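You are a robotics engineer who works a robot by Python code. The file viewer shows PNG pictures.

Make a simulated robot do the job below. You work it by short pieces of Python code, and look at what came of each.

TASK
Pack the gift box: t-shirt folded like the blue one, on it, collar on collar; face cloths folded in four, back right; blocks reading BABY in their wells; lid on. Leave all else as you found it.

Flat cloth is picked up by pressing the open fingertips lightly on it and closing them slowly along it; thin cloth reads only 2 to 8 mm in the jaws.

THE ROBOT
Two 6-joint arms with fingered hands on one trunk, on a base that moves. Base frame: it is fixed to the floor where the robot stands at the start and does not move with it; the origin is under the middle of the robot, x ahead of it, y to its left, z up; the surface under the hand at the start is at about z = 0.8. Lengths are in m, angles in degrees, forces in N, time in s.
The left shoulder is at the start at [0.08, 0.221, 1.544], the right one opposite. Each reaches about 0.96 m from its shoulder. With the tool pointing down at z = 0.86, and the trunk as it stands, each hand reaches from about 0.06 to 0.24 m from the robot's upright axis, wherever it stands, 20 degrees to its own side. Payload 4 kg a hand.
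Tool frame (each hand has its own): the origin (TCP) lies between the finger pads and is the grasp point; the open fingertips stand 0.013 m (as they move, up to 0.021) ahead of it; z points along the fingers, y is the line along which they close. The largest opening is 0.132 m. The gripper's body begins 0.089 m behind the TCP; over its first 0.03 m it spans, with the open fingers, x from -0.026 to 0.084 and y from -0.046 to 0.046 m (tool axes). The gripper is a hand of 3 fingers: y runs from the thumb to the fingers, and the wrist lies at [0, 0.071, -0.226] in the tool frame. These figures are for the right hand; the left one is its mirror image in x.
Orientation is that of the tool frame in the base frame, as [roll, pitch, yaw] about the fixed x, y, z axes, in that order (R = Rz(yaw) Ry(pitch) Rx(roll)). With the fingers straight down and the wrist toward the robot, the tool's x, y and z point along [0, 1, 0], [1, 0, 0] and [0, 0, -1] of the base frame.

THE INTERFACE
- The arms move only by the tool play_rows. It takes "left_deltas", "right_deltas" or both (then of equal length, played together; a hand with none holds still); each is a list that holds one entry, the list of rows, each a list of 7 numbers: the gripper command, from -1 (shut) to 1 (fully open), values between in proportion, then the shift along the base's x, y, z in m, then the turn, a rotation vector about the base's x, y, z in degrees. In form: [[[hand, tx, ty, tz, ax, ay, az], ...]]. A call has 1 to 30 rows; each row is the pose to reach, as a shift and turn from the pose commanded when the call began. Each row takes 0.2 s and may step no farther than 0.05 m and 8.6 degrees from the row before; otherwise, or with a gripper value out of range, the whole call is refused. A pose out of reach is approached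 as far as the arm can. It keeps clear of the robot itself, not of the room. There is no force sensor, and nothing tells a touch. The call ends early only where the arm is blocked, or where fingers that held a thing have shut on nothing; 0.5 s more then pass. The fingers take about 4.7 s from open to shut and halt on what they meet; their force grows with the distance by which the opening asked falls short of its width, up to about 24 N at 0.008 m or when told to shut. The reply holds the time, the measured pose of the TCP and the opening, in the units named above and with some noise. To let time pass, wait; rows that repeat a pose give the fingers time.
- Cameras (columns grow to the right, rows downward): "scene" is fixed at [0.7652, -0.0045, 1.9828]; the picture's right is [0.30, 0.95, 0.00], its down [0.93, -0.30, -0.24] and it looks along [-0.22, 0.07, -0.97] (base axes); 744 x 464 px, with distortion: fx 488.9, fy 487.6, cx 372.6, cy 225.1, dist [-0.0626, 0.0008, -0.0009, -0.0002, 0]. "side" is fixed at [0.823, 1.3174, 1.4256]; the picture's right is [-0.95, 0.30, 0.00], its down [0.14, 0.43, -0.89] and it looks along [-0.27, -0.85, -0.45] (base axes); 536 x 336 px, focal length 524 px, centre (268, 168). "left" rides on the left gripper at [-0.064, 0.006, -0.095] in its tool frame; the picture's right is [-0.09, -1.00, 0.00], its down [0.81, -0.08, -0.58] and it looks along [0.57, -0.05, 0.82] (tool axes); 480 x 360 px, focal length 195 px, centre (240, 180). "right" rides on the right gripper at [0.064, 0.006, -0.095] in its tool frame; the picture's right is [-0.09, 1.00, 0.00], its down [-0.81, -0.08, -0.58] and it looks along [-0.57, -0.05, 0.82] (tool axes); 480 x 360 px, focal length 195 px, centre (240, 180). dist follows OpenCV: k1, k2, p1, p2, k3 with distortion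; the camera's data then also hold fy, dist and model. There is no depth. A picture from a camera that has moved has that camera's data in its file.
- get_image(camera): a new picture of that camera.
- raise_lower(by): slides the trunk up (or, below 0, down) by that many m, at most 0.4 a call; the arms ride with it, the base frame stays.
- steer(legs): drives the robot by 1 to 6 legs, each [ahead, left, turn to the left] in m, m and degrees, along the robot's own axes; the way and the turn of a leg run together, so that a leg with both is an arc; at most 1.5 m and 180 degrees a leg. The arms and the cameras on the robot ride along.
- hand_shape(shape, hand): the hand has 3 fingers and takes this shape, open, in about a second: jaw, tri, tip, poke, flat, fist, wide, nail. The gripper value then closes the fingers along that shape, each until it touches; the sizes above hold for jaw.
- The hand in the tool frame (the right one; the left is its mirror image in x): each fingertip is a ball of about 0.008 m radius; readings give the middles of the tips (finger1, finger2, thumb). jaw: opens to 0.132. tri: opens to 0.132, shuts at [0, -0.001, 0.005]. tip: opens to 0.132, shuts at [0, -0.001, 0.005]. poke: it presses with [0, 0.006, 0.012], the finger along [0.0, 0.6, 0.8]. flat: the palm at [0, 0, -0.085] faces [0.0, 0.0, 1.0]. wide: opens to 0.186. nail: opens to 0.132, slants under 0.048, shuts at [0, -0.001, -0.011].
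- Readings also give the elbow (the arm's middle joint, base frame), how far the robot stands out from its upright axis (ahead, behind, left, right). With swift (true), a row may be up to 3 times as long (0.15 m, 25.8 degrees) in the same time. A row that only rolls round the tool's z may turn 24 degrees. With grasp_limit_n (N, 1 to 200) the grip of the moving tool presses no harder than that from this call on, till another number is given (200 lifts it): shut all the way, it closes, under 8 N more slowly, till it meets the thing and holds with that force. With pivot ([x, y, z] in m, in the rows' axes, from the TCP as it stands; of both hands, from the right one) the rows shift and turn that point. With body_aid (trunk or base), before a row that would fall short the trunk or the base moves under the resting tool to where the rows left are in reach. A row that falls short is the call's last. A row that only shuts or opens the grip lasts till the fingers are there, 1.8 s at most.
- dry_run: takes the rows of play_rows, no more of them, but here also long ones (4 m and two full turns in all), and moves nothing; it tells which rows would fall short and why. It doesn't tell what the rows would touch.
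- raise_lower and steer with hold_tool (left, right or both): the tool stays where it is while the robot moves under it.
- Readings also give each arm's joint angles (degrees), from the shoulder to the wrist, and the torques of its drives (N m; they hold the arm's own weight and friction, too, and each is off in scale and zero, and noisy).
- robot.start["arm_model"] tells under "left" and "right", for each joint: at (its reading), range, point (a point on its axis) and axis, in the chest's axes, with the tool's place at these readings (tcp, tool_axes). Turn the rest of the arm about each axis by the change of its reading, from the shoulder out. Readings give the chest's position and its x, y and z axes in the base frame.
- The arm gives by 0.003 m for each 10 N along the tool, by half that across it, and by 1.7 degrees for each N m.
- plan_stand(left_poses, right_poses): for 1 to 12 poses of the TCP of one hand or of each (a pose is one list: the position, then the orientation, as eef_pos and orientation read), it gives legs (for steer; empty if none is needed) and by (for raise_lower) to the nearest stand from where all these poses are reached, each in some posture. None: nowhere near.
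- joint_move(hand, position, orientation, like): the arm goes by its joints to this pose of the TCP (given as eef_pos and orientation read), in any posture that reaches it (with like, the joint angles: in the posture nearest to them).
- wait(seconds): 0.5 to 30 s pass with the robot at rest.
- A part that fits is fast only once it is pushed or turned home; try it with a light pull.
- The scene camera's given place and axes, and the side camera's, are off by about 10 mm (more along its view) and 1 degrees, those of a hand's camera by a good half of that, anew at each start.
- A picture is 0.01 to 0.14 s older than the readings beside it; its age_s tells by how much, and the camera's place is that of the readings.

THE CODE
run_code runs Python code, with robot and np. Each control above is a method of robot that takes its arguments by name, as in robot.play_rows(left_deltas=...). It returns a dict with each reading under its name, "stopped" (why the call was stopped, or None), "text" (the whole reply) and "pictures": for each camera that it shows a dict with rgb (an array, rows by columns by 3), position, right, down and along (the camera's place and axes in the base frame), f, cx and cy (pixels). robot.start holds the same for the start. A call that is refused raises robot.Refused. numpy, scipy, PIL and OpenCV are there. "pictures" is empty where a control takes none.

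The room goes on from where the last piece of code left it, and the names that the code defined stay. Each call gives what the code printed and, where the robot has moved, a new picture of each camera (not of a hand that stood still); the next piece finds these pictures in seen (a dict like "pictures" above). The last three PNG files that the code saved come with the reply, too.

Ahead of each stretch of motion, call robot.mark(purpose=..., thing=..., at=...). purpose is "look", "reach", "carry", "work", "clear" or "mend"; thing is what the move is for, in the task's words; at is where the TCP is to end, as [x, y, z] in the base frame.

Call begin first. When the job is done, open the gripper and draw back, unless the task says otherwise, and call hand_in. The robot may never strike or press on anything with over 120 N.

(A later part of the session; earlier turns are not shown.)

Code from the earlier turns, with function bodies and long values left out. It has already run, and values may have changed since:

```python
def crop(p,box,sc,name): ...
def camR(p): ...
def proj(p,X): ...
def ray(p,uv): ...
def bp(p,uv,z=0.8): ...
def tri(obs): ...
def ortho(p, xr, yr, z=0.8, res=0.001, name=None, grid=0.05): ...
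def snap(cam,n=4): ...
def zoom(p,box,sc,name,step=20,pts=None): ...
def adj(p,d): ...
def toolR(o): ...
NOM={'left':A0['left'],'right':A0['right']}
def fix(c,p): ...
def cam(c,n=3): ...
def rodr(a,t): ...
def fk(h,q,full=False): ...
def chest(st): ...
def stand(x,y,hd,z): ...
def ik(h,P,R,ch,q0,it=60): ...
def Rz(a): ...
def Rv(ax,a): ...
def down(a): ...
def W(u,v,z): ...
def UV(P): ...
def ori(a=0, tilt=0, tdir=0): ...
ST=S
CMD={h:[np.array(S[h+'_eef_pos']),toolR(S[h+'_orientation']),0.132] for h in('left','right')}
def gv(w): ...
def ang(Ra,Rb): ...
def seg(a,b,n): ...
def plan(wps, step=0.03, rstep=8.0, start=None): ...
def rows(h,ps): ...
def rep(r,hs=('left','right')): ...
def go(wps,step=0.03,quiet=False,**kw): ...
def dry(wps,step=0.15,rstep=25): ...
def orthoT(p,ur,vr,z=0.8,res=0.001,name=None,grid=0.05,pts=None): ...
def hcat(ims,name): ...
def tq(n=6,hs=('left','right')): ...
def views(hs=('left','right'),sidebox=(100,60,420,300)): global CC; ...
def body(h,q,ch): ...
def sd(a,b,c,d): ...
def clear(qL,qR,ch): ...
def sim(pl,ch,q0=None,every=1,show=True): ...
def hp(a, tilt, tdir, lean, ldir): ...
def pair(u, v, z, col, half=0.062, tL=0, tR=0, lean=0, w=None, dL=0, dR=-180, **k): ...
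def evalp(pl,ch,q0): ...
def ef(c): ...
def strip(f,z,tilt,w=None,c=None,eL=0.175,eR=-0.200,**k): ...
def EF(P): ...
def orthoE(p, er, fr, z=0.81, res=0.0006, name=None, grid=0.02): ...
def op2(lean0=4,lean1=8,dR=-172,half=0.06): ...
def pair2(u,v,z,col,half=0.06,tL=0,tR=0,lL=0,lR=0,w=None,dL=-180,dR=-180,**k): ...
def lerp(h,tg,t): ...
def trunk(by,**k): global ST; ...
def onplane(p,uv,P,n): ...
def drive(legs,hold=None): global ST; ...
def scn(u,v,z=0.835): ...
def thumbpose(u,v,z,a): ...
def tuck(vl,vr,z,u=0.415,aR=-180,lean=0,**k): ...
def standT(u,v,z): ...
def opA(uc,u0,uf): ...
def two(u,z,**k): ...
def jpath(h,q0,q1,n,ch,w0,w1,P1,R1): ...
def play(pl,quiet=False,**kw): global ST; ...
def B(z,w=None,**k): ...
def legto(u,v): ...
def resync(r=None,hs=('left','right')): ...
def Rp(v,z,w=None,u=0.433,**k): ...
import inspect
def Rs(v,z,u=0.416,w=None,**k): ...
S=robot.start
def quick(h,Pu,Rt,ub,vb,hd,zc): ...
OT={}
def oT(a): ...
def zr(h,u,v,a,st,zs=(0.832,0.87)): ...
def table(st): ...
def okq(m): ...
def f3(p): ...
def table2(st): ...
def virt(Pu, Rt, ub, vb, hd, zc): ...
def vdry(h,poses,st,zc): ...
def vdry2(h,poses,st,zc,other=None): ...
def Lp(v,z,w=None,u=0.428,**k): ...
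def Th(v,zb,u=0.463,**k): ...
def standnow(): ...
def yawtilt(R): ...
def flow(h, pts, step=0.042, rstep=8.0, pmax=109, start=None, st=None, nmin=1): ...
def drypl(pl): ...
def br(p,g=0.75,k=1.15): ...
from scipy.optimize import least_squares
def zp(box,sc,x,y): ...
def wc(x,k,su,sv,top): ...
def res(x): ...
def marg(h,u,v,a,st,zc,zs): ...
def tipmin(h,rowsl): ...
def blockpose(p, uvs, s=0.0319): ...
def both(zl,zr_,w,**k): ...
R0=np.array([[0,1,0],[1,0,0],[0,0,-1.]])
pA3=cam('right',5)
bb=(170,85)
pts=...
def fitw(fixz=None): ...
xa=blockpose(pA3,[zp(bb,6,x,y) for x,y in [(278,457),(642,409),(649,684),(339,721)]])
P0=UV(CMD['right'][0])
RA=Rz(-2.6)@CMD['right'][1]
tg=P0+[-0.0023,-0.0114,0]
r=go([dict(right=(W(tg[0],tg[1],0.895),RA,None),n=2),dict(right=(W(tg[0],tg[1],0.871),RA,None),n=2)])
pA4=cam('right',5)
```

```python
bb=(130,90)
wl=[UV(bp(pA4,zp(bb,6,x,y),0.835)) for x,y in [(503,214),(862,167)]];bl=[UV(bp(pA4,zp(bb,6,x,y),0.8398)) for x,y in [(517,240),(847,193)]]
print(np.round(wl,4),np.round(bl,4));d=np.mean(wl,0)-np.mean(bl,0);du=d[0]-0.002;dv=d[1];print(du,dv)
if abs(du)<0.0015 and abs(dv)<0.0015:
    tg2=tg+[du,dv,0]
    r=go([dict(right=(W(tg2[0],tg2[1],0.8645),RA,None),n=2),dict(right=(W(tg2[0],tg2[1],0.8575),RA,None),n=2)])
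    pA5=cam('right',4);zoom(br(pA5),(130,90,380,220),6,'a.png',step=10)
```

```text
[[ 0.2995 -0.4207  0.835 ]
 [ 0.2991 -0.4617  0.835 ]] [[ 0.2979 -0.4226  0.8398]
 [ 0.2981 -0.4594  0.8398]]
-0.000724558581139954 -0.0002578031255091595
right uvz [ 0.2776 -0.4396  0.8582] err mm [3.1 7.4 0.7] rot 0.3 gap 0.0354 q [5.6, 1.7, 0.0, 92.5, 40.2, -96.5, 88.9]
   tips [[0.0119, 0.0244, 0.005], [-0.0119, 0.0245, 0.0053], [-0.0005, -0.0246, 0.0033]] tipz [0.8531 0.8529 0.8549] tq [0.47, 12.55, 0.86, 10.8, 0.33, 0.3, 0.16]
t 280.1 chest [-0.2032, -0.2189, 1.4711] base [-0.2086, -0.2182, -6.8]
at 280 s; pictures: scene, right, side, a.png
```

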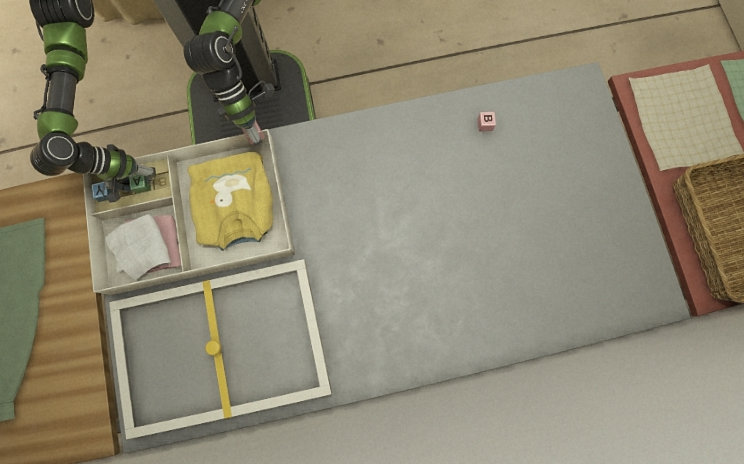

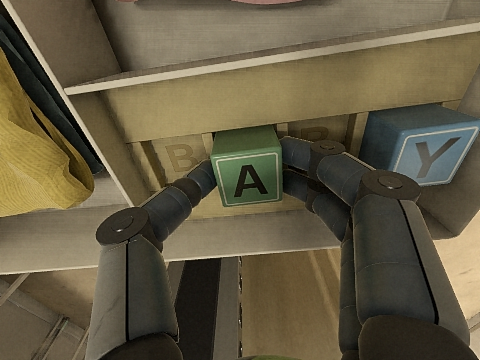

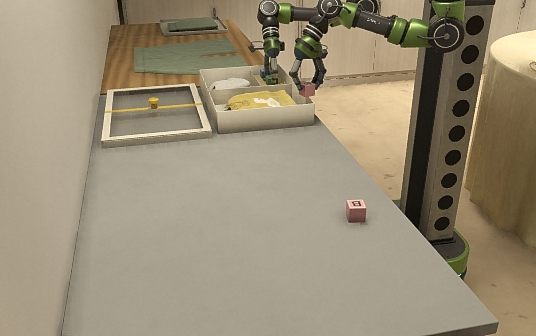

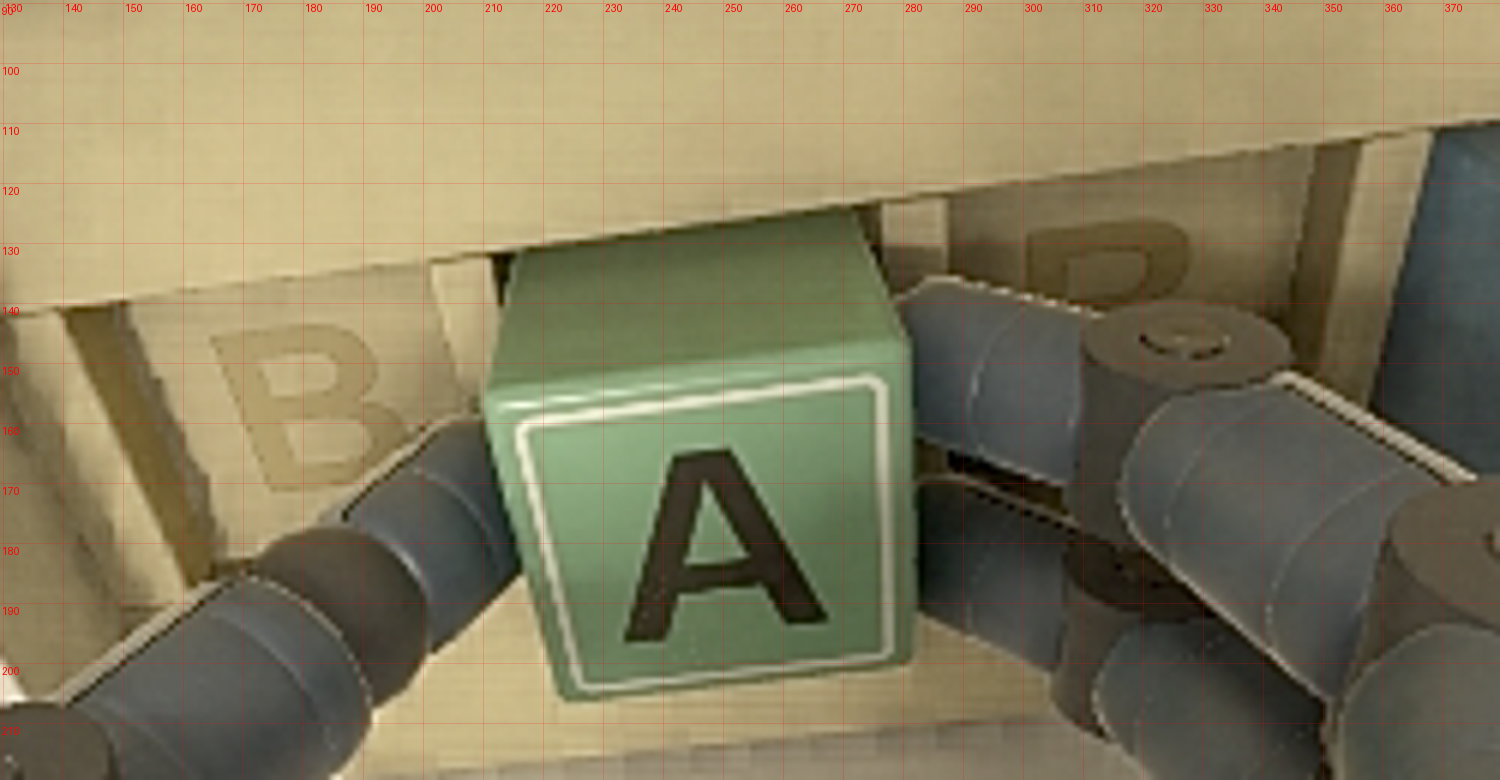

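```python
resync()
Pr=UV(CMD['right'][0])
up=plan([dict(right=(None,None,0.037),n=1),dict(right=(None,None,0.048),n=2),dict(right=(W(Pr[0],Pr[1],0.884),None,0.053),n=2)])['right']
fr_=flow('right',[(0.30,-0.48,0.915,-95,0.056),(0.36,-0.62,0.935,-105,0.06),(0.40,-0.76,0.94,-112,0.062)],start=up[-1],pmax=111)
fl=flow('left',[(0.262,-0.28,0.928,-173,0.026),(0.279,-0.45,0.92,-181,0.026),(0.281,-0.487,0.90,-181.5,0.026)],nmin=11)
N=max(len(fr_),len(fl)+2)
pl={'right':fr_+[fr_[-1]]*(N-len(fr_)),'left':[list(CMD['left'])]*(N-len(fl))+fl}
full={'right':up+pl['right'],'left':[list(CMD['left'])]*len(up)+pl['left']}
q=sim(full,chest(ST),every=2)
if drypl(full):
    robot.mark(purpose='clear',thing='block A',at=[float(x) for x in up[-1][0]])
    play({'right':up},quiet=True)
    robot.mark(purpose='carry',thing='block B',at=[float(x) for x in W(0.279,-0.488,0.857)])
    play(pl)
    pB3=cam('left',5);zoom(br(pB3),(160,70,330,240),7,'a.png',step=10)
```

```text
right rows 9 max step [0.041 2.739] max tilt 0
left rows 11 max step [0.034 1.899] max tilt 0
0  r [6, 2, 92, 40, -96, 89] e0.000 dq1 l [-23, -11, 117, -26, -74, -139] e0.000 dq1 (np.float64(0.227), 8, 7)
2  r [6, 2, 92, 40, -96, 89] e0.000 dq0 l [-23, -11, 117, -26, -74, -139] e0.000 dq0 (np.float64(0.227), 8, 7)
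4  r [6, 2, 96, 41, -100, 92] e0.000 dq2 l [-23, -11, 117, -26, -74, -139] e0.000 dq0 (np.float64(0.223), 4, 5)
6  r [13, 9, 94, 41, -105, 92] e0.000 dq4 l [-23, -11, 117, -26, -74, -139] e0.000 dq0 (np.float64(0.253), 3, 1)
8  r [20, 16, 86, 41, -106, 90] e0.000 dq4 l [-32, -5, 111, -28, -77, -135] e0.000 dq4 (np.float64(0.219), 3, 0)
10  r [27, 24, 75, 40, -105, 87] e0.000 dq6 l [-39, 1, 104, -30, -79, -132] e0.000 dq4 (np.float64(0.184), 3, 0)
12  r [32, 34, 59, 39, -101, 81] e0.000 dq9 l [-45, 9, 95, -31, -78, -130] e0.000 dq5 (np.float64(0.161), 3, 0)
14  r [35, 41, 48, 39, -98, 78] e0.000 dq0 l [-49, 17, 84, -31, -76, -127] e0.000 dq6 (np.float64(0.133), 3, 0)
16  r [35, 41, 48, 39, -98, 78] e0.000 dq0 l [-53, 26, 70, -33, -72, -123] e0.000 dq8 (np.float64(0.087), 3, 0)
17  r [35, 41, 48, 39, -98, 78] e0.000 dq0 l [-54, 30, 59, -34, -68, -118] e0.000 dq10 (np.float64(0.077), 3, 0)
worst 0.0001 clear (np.float64(0.077), 3, 0)
18 ['every row is in reach']
right uvz [ 0.3995 -0.7611  0.9385] err mm [-0.5 -1.1 -1.5] rot 0.2 gap 0.0606 q [35.0, 39.4, 0.0, 50.4, 39.0, -99.5, 78.2]
   tips [[0.0119, 0.0379, 0.0042], [-0.0119, 0.0389, 0.0047], [0.0001, -0.0389, 0.0022]] tipz [0.9342 0.9338 0.9364] tq [0.8, 30.19, 0.91, 11.14, 0.41, 0.28, 0.08]
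left uvz [ 0.2813 -0.4868  0.9002] err mm [0.3 0.2 0.2] rot 0.2 gap 0.0345 q [-54.5, 29.4, 0.0, 61.0, -34.5, -68.8, -118.3]
   tips [[-0.0125, 0.0257, 0.0052], [0.0127, 0.0237, 0.0053], [-0.0004, -0.0247, 0.0039]] tipz [0.8951 0.8949 0.8963] tq [0.9, 18.81, 0.06, 8.76, -0.41, 0.22, 0.13]
t 286.2 chest [-0.2019, -0.2218, 1.471] base [-0.2086, -0.2182, -6.8]
at 286 s; pictures: scene, right, left, side, a.png
```

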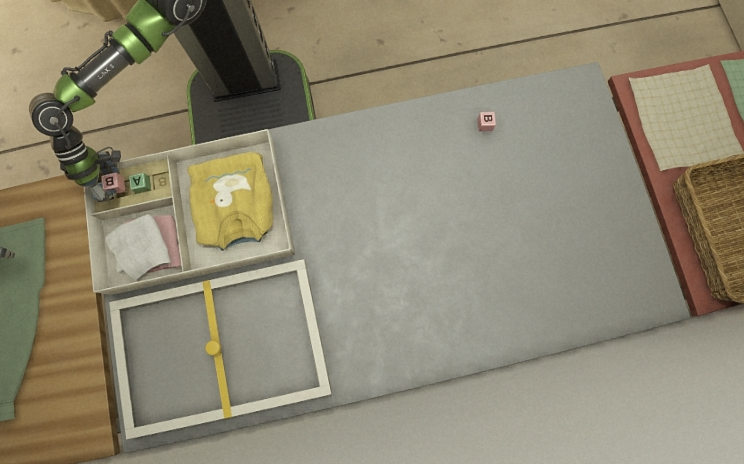

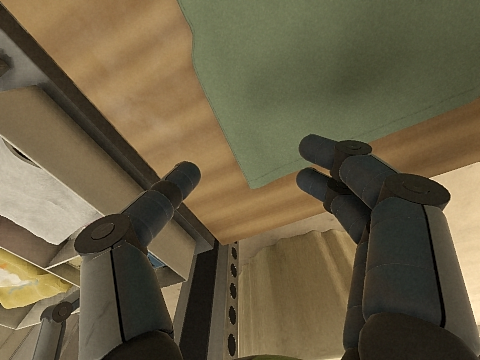

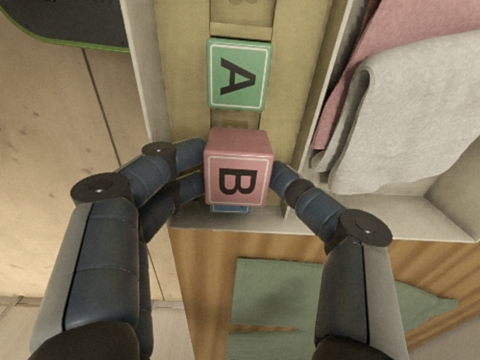

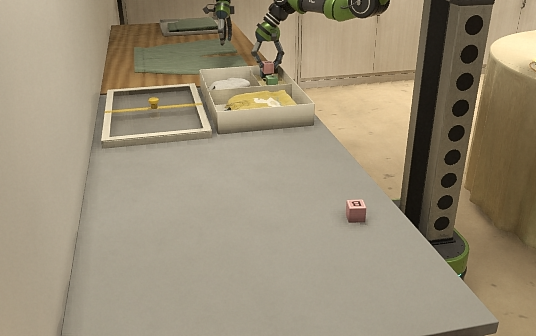

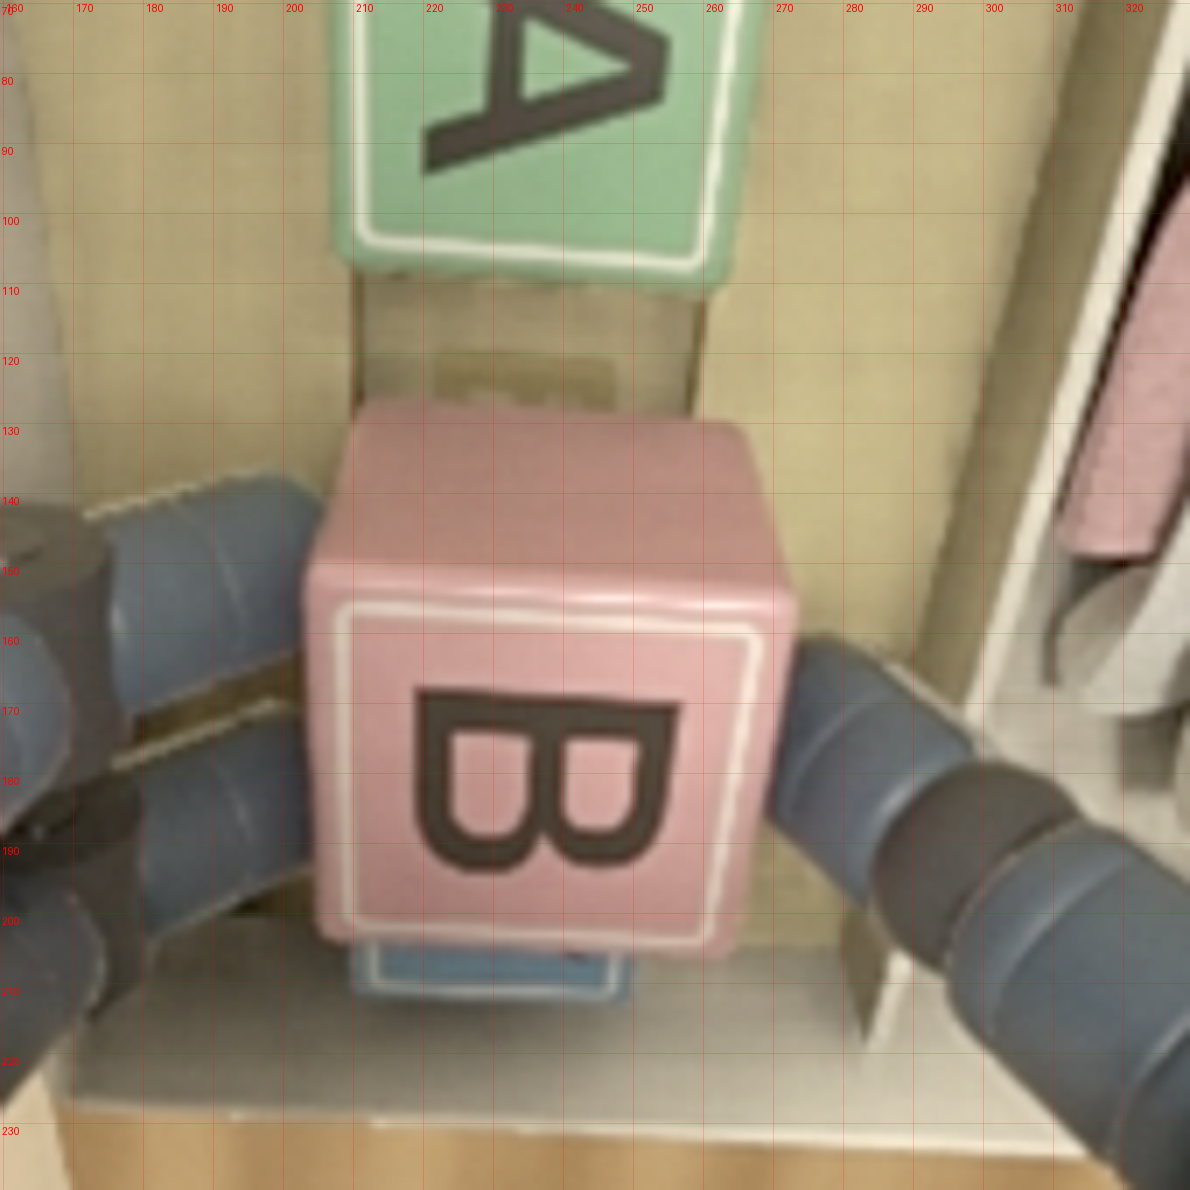

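```python
zoom(br(pB3),(180,0,300,135),8,'a.png',step=10)
bb=(160,70)
xb=blockpose(pB3,[zp(bb,7,x,y) for x,y in [(342,604),(758,630),(708,943),(350,927)]])
for x,y in [(358,398),(742,424)]: print('bottom',UV(bp(pB3,zp(bb,7,x,y),xb[2]-0.036)))
for x,y in [(352,280),(354,395),(707,300),(695,415)]: print('well side',UV(bp(pB3,zp(bb,7,x,y),0.835)))
for x,y in [(375,991),(613,995)]: print('Y frame',UV(bp(pB3,zp(bb,7,x,y),0.862)))
```

```text
level fit [ 0.28   -0.488   0.9055  0.5022] rms 0.20 | free [ 0.28   -0.4883  0.9051  0.5312 -1.0568 -0.1446]
bottom [ 0.2609 -0.4693  0.8695]
bottom [ 0.2979 -0.4691  0.8695]
well side [ 0.2561 -0.468   0.835 ]
well side [ 0.2562 -0.4816  0.835 ]
well side [ 0.2973 -0.4672  0.835 ]
well side [ 0.2978 -0.481   0.835 ]
Y frame [ 0.2614 -0.5546  0.862 ]
Y frame [ 0.2937 -0.553   0.862 ]
at 286 s; pictures: a.png
```

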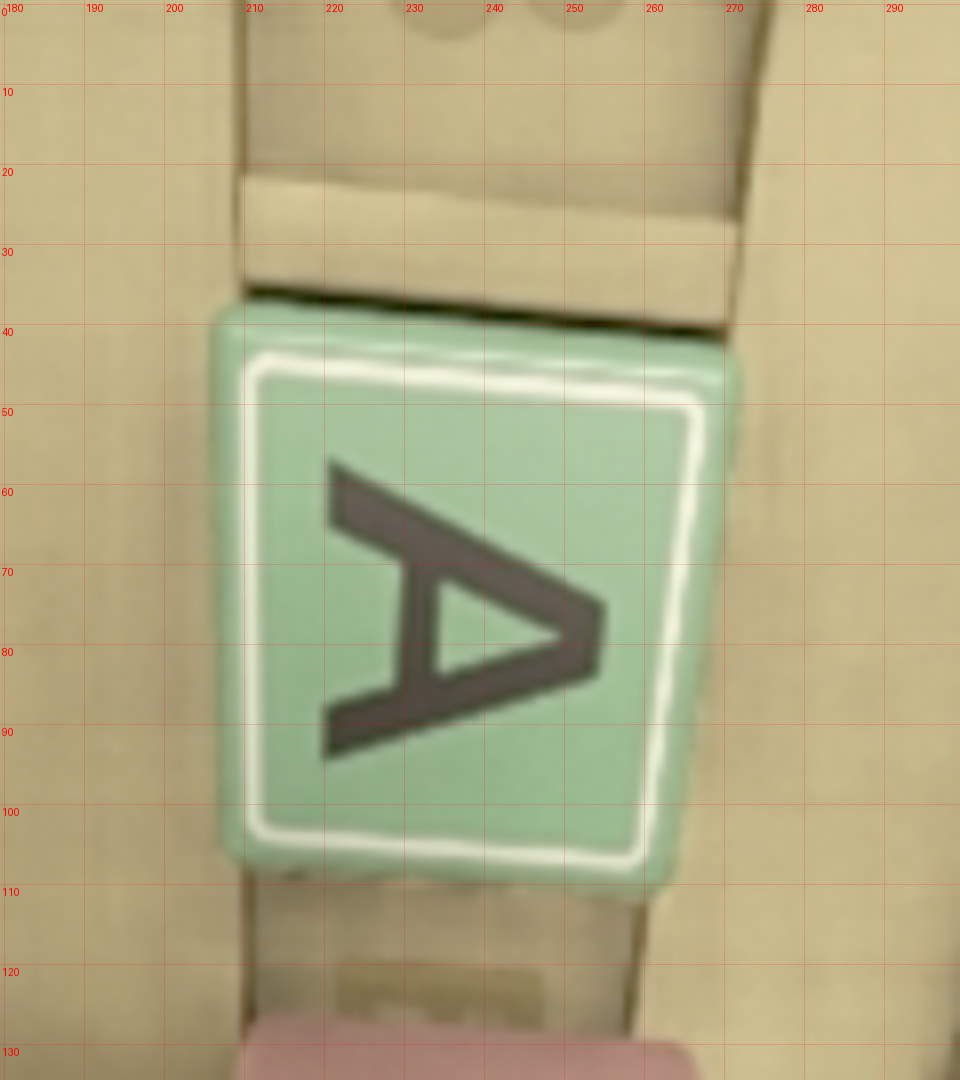

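```python
bb=(180,0)
xA=blockpose(pB3,[zp(bb,8,x,y) for x,y in [(250,359),(700,402),(636,864),(256,832)]])
E=np.array([UV(bp(pB3,zp(bb,8,x,y),0.835)) for x,y in [(234,175),(742,223),(237,284),(734,329)]]);print(np.round(E,4))
print('B well centre v from rib',E[:,1].mean()-1.5*0.0478,'u',E[:,0].mean())
```

```text
level fit [ 0.2767 -0.4402  0.8633 -0.2368] rms 0.20 | free [ 0.2766 -0.4402  0.8634 -0.1842  0.5347 -0.869 ]
[[ 0.2562 -0.4123  0.835 ]
 [ 0.2976 -0.4123  0.835 ]
 [ 0.2563 -0.4194  0.835 ]
 [ 0.2982 -0.4193  0.835 ]]
B well centre v from rib -0.4875351314983257 u 0.27708447320478624
at 286 s; pictures: none, as the robot has not moved
```

```python
P0=UV(CMD['left'][0]);RB=Rz(-0.5)@CMD['left'][1];tg=P0+[-0.0028,0.0,0];M0=UV(np.array(ST['left_eef_pos']))+[-0.0028,0,0]
r=go([dict(left=(W(tg[0],tg[1],0.888),RB,None),n=1),dict(left=(W(tg[0],tg[1],0.8705),RB,None),n=2)],quiet=True)
e=UV(np.array(r['left_eef_pos']))-M0;print(e)
if max(abs(e[0]),abs(e[1]))<0.0013:
    tg=tg-e*0.6
    r=go([dict(left=(W(tg[0],tg[1],0.864),RB,None),n=2),dict(left=(W(tg[0],tg[1],0.8575),RB,None),n=2)])
pB4=cam('left',4);zoom(br(pB4),(160,70,330,240),7,'a.png',step=10)
```

```text
[ 0.0008  0.0005 -0.0292]
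left uvz [ 0.2785 -0.4874  0.8589] err mm [ 0.7 -0.   1.4] rot 0.3 gap 0.0345 q [-54.7, 30.7, 0.0, 51.9, -36.4, -62.3, -113.6]
   tips [[-0.0125, 0.0257, 0.0052], [0.0127, 0.0237, 0.0053], [-0.0004, -0.0247, 0.0039]] tipz [0.8538 0.8536 0.8549] tq [1.02, 18.72, 0.4, 6.9, -0.52, 0.29, 0.27]
t 288.5 chest [-0.2021, -0.2219, 1.4711] base [-0.2086, -0.2182, -6.8]
at 289 s; pictures: scene, left, side, a.png
```

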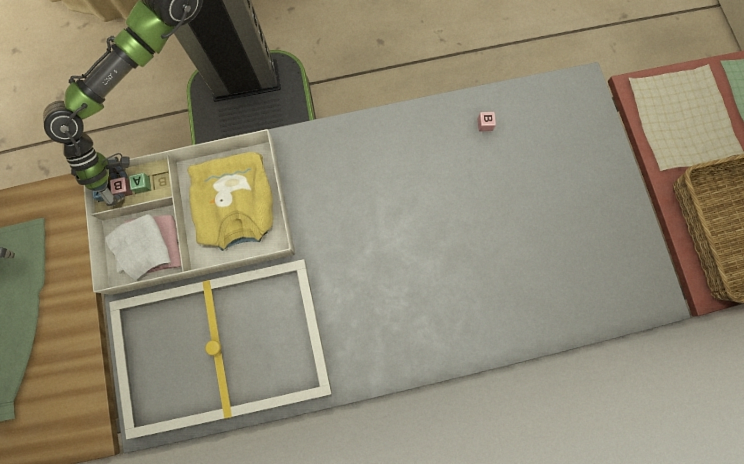

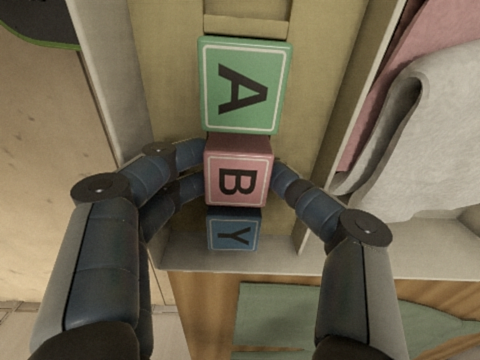

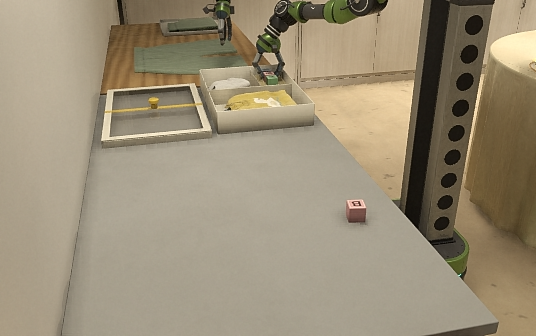

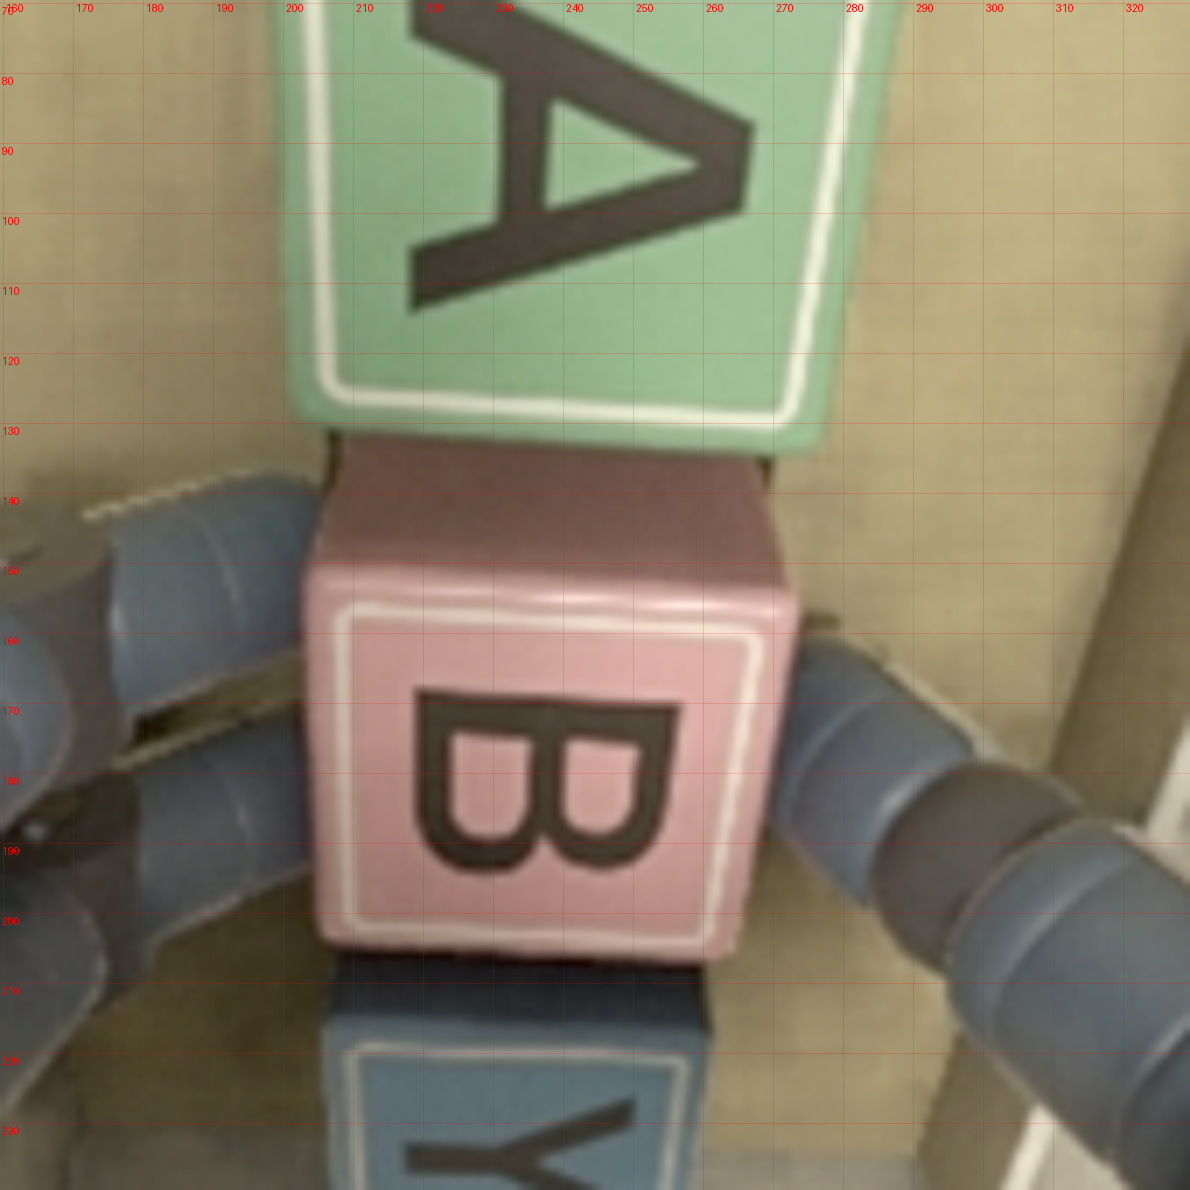

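```python
Pl=UV(CMD['left'][0])
up=plan([dict(left=(None,None,0.037),n=1),dict(left=(None,None,0.047),n=2),dict(left=(W(Pl[0],Pl[1],0.886),None,0.051),n=2)])['left']
fl=flow('left',[(0.282,-0.44,0.912,-179,0.054),(0.31,-0.05,0.92,-142,0.058),(0.305,0.39,0.895,-105,0.058),(0.303,0.4485,0.875,-102,0.058)],start=up[-1],step=0.047,pmax=111)
full={'left':up+fl+[[W(0.303,0.4485,0.831),ori(-102),0.05]]}
q=sim(full,chest(ST),every=4)
if drypl(full):
    robot.mark(purpose='clear',thing='block B',at=[float(x) for x in up[-1][0]])
    play({'left':up},quiet=True)
    robot.mark(purpose='reach',thing='second block B',at=[float(x) for x in W(0.303,0.4485,0.832)])
    play({'left':fl})
    pB5=cam('left',5)
    orthoT(br(pB5),(0.273,0.333),(0.4185,0.4785),z=0.836,res=0.0001,grid=0.01,name='a.png')
```

```text
left rows 21 max step [0.048 4.767] max tilt 0
0  l [-54, 31, 51, -36, -61, -113] e0.000 dq1 (np.float64(0.1), 3, 0)
4  l [-54, 30, 58, -35, -66, -117] e0.000 dq3 (np.float64(0.082), 3, 0)
8  l [-41, 11, 91, -33, -79, -125] e0.000 dq6 (np.float64(0.204), 3, 0)
12  l [-21, 0, 104, -32, -80, -128] e0.000 dq5 (np.float64(0.321), 0, 0)
16  l [5, -2, 107, -28, -75, -135] e0.000 dq7 (np.float64(0.322), 0, 0)
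20  l [28, 6, 96, -24, -70, -141] e0.000 dq5 (np.float64(0.322), 0, 0)
24  l [45, 24, 68, -24, -59, -140] e0.000 dq9 (np.float64(0.322), 0, 0)
26  l [48, 33, 43, -29, -44, -132] e0.000 dq13 (np.float64(0.322), 0, 0)
worst 0.0001 clear (np.float64(0.082), 3, 0)
27 ['every row is in reach']
left uvz [0.303  0.45   0.8754] err mm [0.  1.5 0.4] rot 0.2 gap 0.0574 q [48.0, 28.8, 0.0, 57.8, -24.8, -53.8, -139.1]
   tips [[-0.0117, 0.0367, 0.0046], [0.0122, 0.0373, 0.005], [-0.0003, -0.0385, 0.0042]] tipz [0.8709 0.8705 0.8711] tq [1.48, 19.61, -0.94, 8.11, -0.45, 0.47, 0.22]
t 295.6 chest [-0.2015, -0.2187, 1.471] base [-0.2086, -0.2182, -6.8]
at 296 s; pictures: scene, left, side, a.png
```

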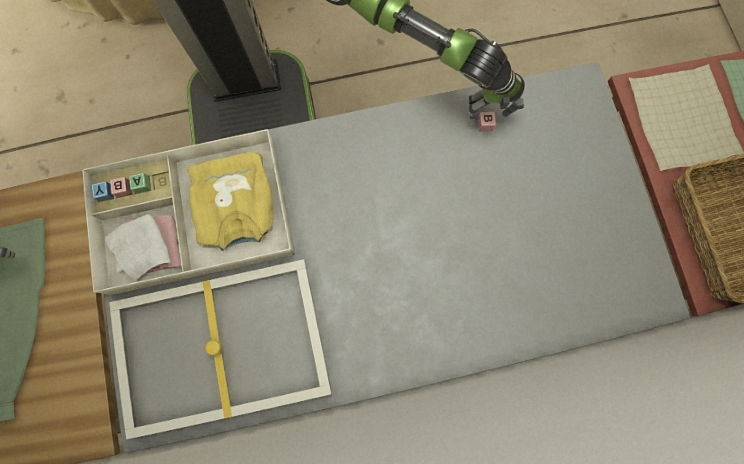

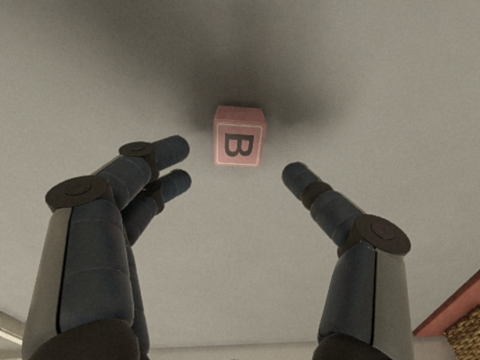

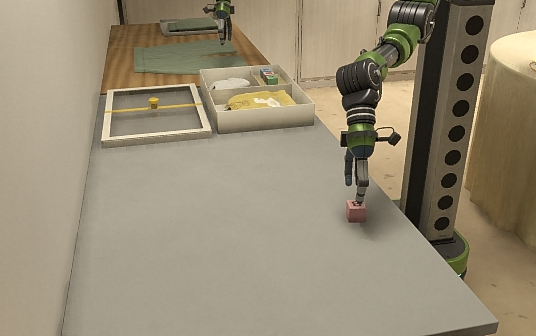

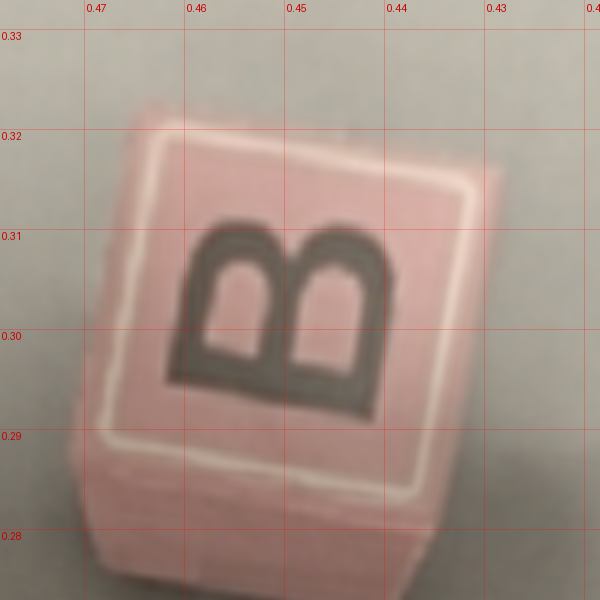

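```python
RB=ori(-100.6)
go([dict(left=(W(0.3019,0.4494,0.850),RB,0.054),n=2),dict(left=(W(0.3019,0.4494,0.8312),RB,0.048),n=2),dict(left=(None,None,0.040),n=2)],quiet=True,grasp_limit_n=12)
r=go([dict(left=(None,None,0.026),n=1),dict(left=(None,None,0.026),n=2)],grasp_limit_n=12)
zB2=r['left_eef_pos'][2]
if 0.032<r['left_finger_gap']<0.038:
    fl=flow('left',[(0.303,0.443,0.862,-101,0.026),(0.31,0.30,0.908,-112,0.026),(0.305,-0.06,0.928,-148,0.026),(0.281,-0.35,0.92,-178,0.026),(0.2785,-0.391,0.898,-180,0.026)],step=0.045,pmax=111)
    if drypl({'left':fl}):
        robot.mark(purpose='carry',thing='second block B',at=[float(x) for x in W(0.278,-0.392,0.857)])
        play({'left':fl})
        pB6=cam('left',5);zoom(br(pB6),(160,70,330,240),7,'a.png',step=10)
```

```text
left uvz [0.3023 0.4506 0.8312] err mm [0.4 1.2 0. ] rot 0.1 gap 0.0348 q [47.9, 31.6, 0.0, 45.4, -29.5, -46.0, -131.7]
   tips [[-0.0121, 0.025, 0.0056], [0.0124, 0.0245, 0.0052], [0.0003, -0.0242, 0.0028]] tipz [0.8256 0.826  0.8284] tq [0.87, 19.65, -0.52, 7.12, -0.34, 0.41, 0.2]
t 299.0 chest [-0.2013, -0.2185, 1.471] base [-0.2086, -0.2182, -6.8]
left rows 21 max step [0.046 4.938] max tilt 0
21 ['every row is in reach']
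left uvz [ 0.2787 -0.3902  0.898 ] err mm [0.2 0.8 0. ] rot 0.2 gap 0.0348 q [-48.6, 15.5, 0.0, 81.7, -31.6, -71.9, -125.9]
   tips [[-0.0121, 0.025, 0.0056], [0.0124, 0.0245, 0.0052], [0.0003, -0.0242, 0.0028]] tipz [0.8924 0.8928 0.8952] tq [0.31, 14.53, -0.24, 7.96, -0.42, 0.33, 0.24]
t 303.9 chest [-0.202, -0.2214, 1.471] base [-0.2086, -0.2182, -6.8]
at 304 s; pictures: scene, left, side, a.png
```

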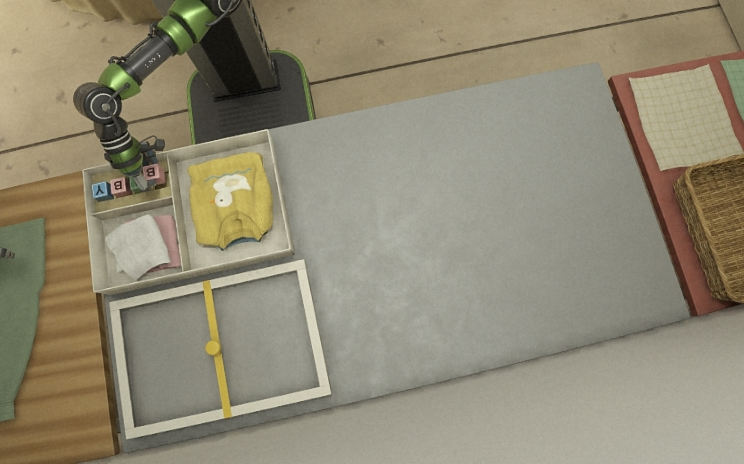

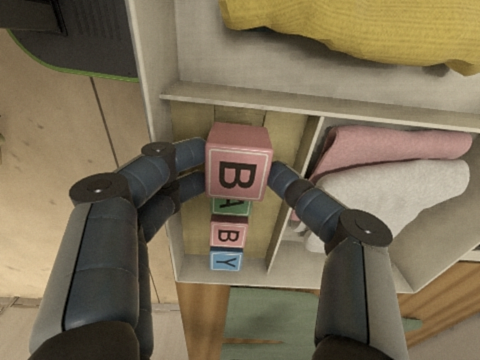

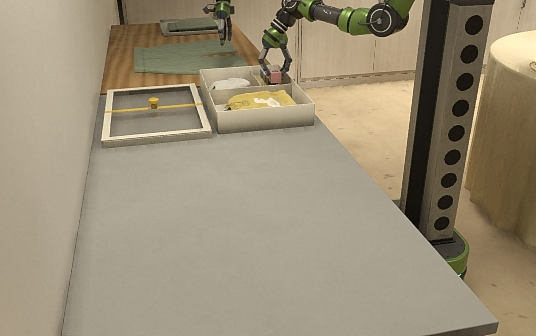

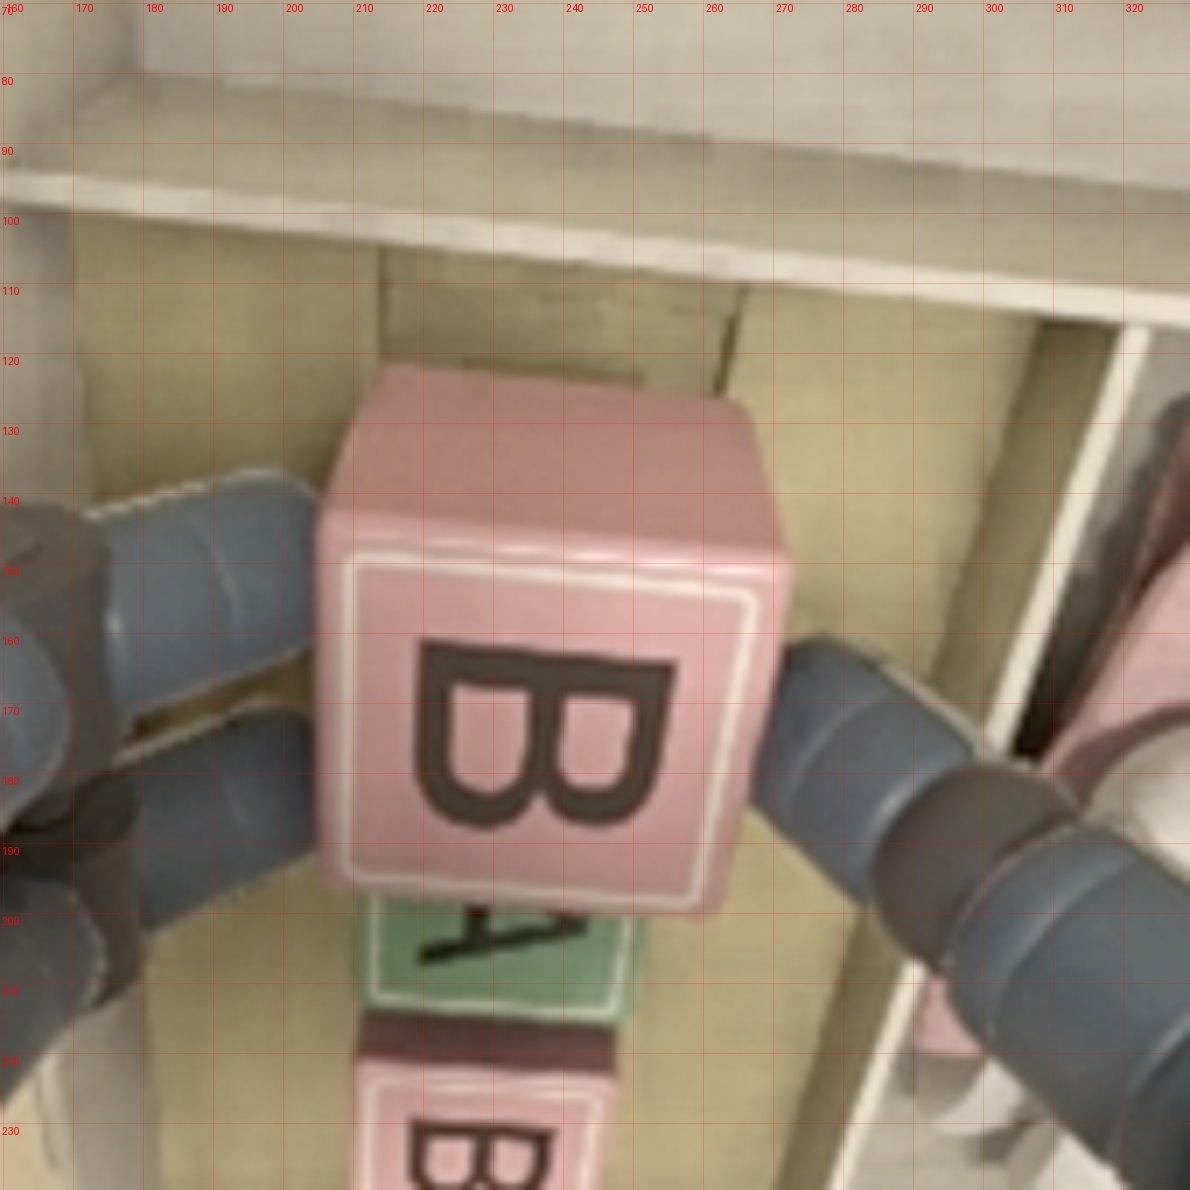

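```python
bb=(160,70)
xb=blockpose(pB6,[zp(bb,7,x,y) for x,y in [(349,556),(755,595),(695,903),(348,877)]])
for x,y in [(381,362),(747,402)]: print('bottom',UV(bp(pB6,zp(bb,7,x,y),xb[2]-0.036)))
for x,y in [(379,250),(381,355),(746,292),(726,392)]: print('well side',UV(bp(pB6,zp(bb,7,x,y),0.835)))
for x,y in [(373,1004),(617,1016)]: print('A frame',UV(bp(pB6,zp(bb,7,x,y),0.8628)))
for x,y in [(530,283),(480,365)]: print('marks',UV(bp(pB6,zp(bb,7,x,y),0.835)),UV(bp(pB6,zp(bb,7,x,y),0.826)))
for x,y in [(530,225),(530,258)]: print('divider',UV(bp(pB6,zp(bb,7,x,y),0.861)))
print(UV(bp(pB3,zp(bb,7,520,349),0.826)))
```

```text
level fit [ 0.277  -0.3902  0.8988  0.2894] rms 0.20 | free [ 0.277  -0.3903  0.8986  0.539  -0.6043 -0.9591]
bottom [ 0.2596 -0.3711  0.8628]
bottom [ 0.2958 -0.3714  0.8628]
well side [ 0.2564 -0.368   0.835 ]
well side [ 0.2569 -0.3799  0.835 ]
well side [ 0.2983 -0.3684  0.835 ]
well side [ 0.298  -0.3802  0.835 ]
A frame [ 0.2608 -0.4583  0.8628]
A frame [ 0.2936 -0.4573  0.8628]
marks [ 0.2736 -0.3699  0.835 ] [ 0.2737 -0.3724  0.826 ]
marks [ 0.2686 -0.3799  0.835 ] [ 0.2684 -0.383   0.826 ]
divider [ 0.2729 -0.3574  0.861 ]
divider [ 0.2731 -0.3604  0.861 ]
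[ 0.2759 -0.4774  0.826 ]
at 304 s; pictures: none, as the robot has not moved
```

```python
P0=UV(CMD['left'][0]);RB=Rz(-0.3)@CMD['left'][1];d=np.array([0.0001,-0.0033,0]);tg=P0+d;M0=UV(np.array(ST['left_eef_pos']))+d
r=go([dict(left=(W(tg[0],tg[1],0.887),RB,None),n=1),dict(left=(W(tg[0],tg[1],0.8755),RB,None),n=2)],quiet=True)
e=UV(np.array(r['left_eef_pos']))-M0;print(e)
if max(abs(e[0]),abs(e[1]))<0.0013:
    tg=tg-e*0.6
    r=go([dict(left=(W(tg[0],tg[1],0.868),RB,None),n=2),dict(left=(W(tg[0],tg[1],0.8615),RB,None),n=2)])
pB7=cam('left',4);zoom(br(pB7),(160,100,330,270),7,'a.png',step=10)
```

```text
[ 0.0008 -0.0002 -0.0222]
left uvz [ 0.2788 -0.3943  0.8626] err mm [ 0.7 -0.2  1.1] rot 0.1 gap 0.0354 q [-48.8, 16.3, 0.0, 74.7, -32.7, -66.6, -122.7]
   tips [[-0.0126, 0.0237, 0.0032], [0.0119, 0.0241, 0.0044], [0.0005, -0.0259, 0.004]] tipz [0.8594 0.8582 0.8586] tq [-0.12, 14.06, -0.38, 7.78, -0.27, 0.52, 0.44]
t 306.1 chest [-0.2019, -0.2217, 1.471] base [-0.2085, -0.2182, -6.8]
at 306 s; pictures: scene, left, side, a.png
```

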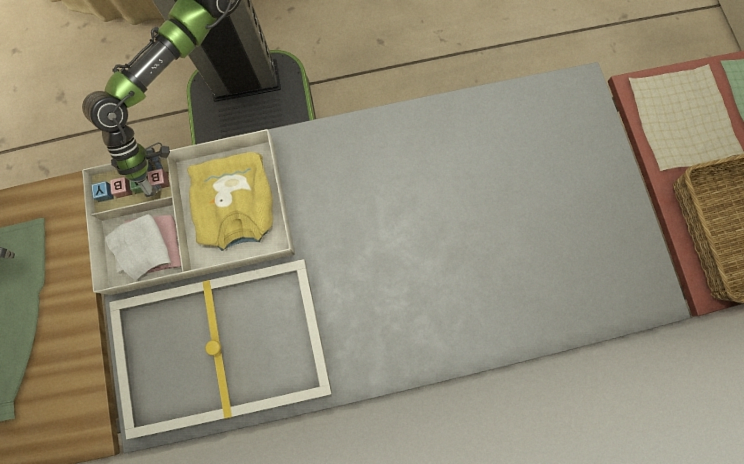

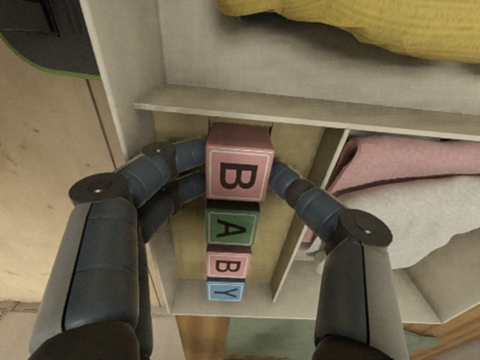

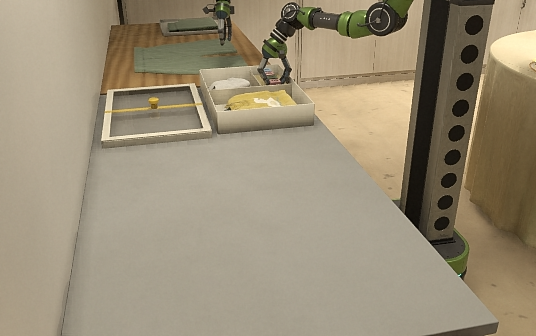

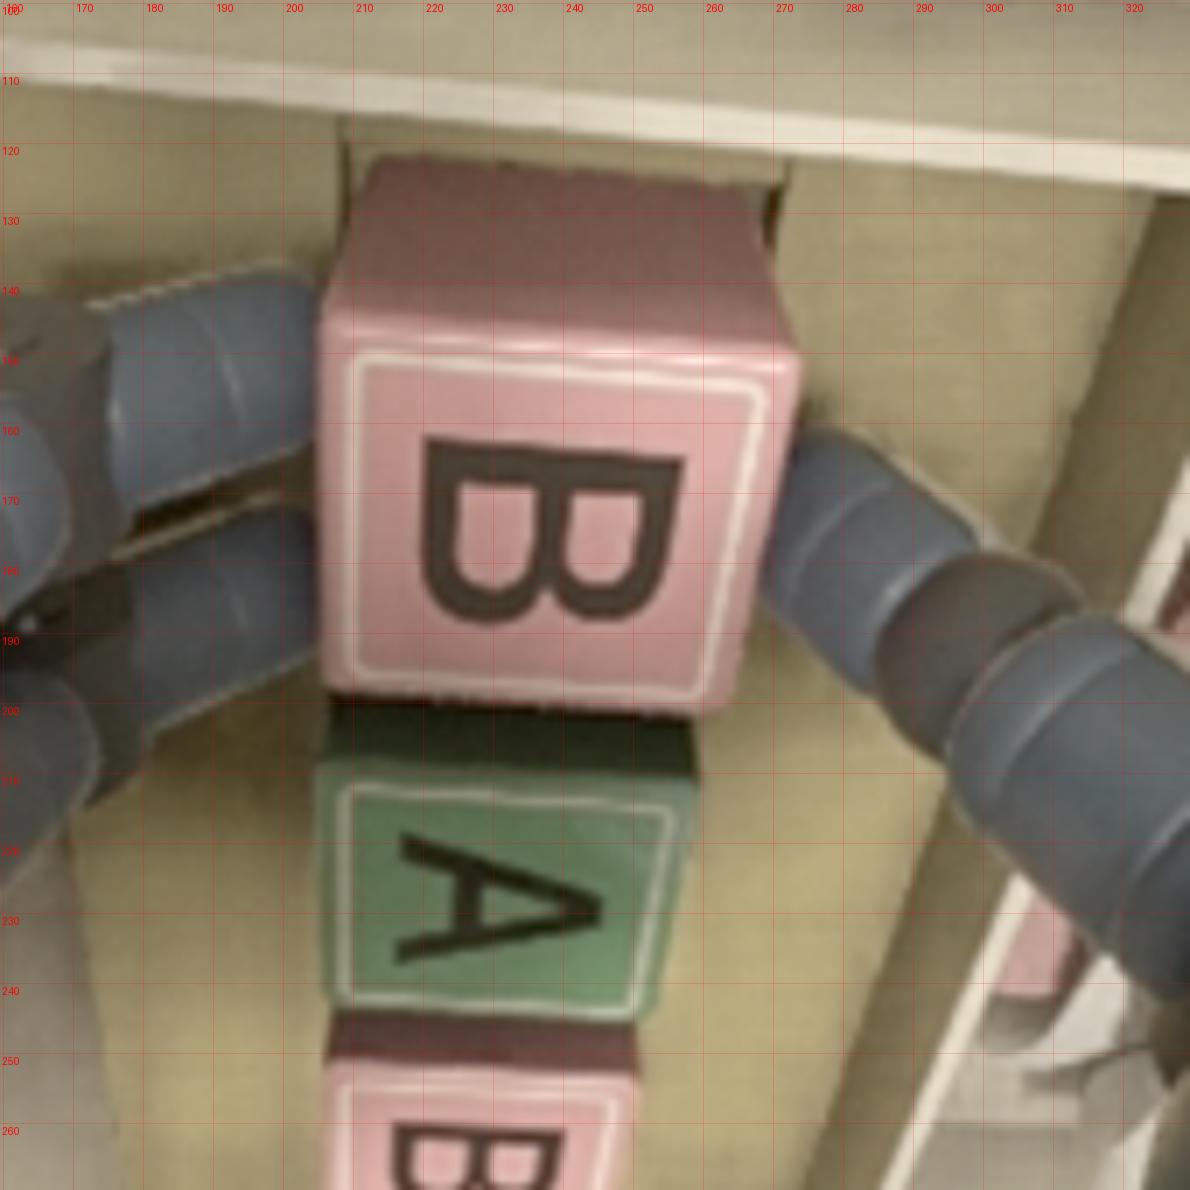

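```python
Pl=UV(CMD['left'][0])
up=plan([dict(left=(None,None,0.037),n=1),dict(left=(None,None,0.047),n=2),dict(left=(W(Pl[0],Pl[1],0.888),None,0.051),n=2),dict(left=(W(0.283,-0.375,0.925),None,0.056),n=2)])['left']
robot.mark(purpose='clear',thing='second block B',at=[float(x) for x in up[-1][0]])
play({'left':up})
pB8=cam('left',5);zoom(br(pB8),(150,60,480,300),4,'a.png',step=0)
zoom(br(pB8),(190,90,290,250),7,'b.png',step=10)
pC=cam('scene',8);orthoT(pC,(0.19,0.90),(-0.62,-0.04),z=0.8205,res=0.0006,name='c.png',grid=0.05)
```

```text
left uvz [ 0.2836 -0.3745  0.9246] err mm [ 0.6  0.5 -0.4] rot 0.2 gap 0.0563 q [-46.8, 14.3, 0.0, 87.8, -29.8, -75.0, -130.5]
   tips [[-0.0129, 0.0363, 0.0046], [0.0116, 0.0357, 0.0045], [0.0002, -0.0368, 0.0042]] tipz [0.92   0.9202 0.9203] tq [0.97, 14.57, -0.82, 8.41, -0.36, 0.19, 0.18]
t 308.5 chest [-0.202, -0.2212, 1.471] base [-0.2086, -0.2182, -6.8]
at 308 s; pictures: scene, left, side, a.png, b.png, c.png
```

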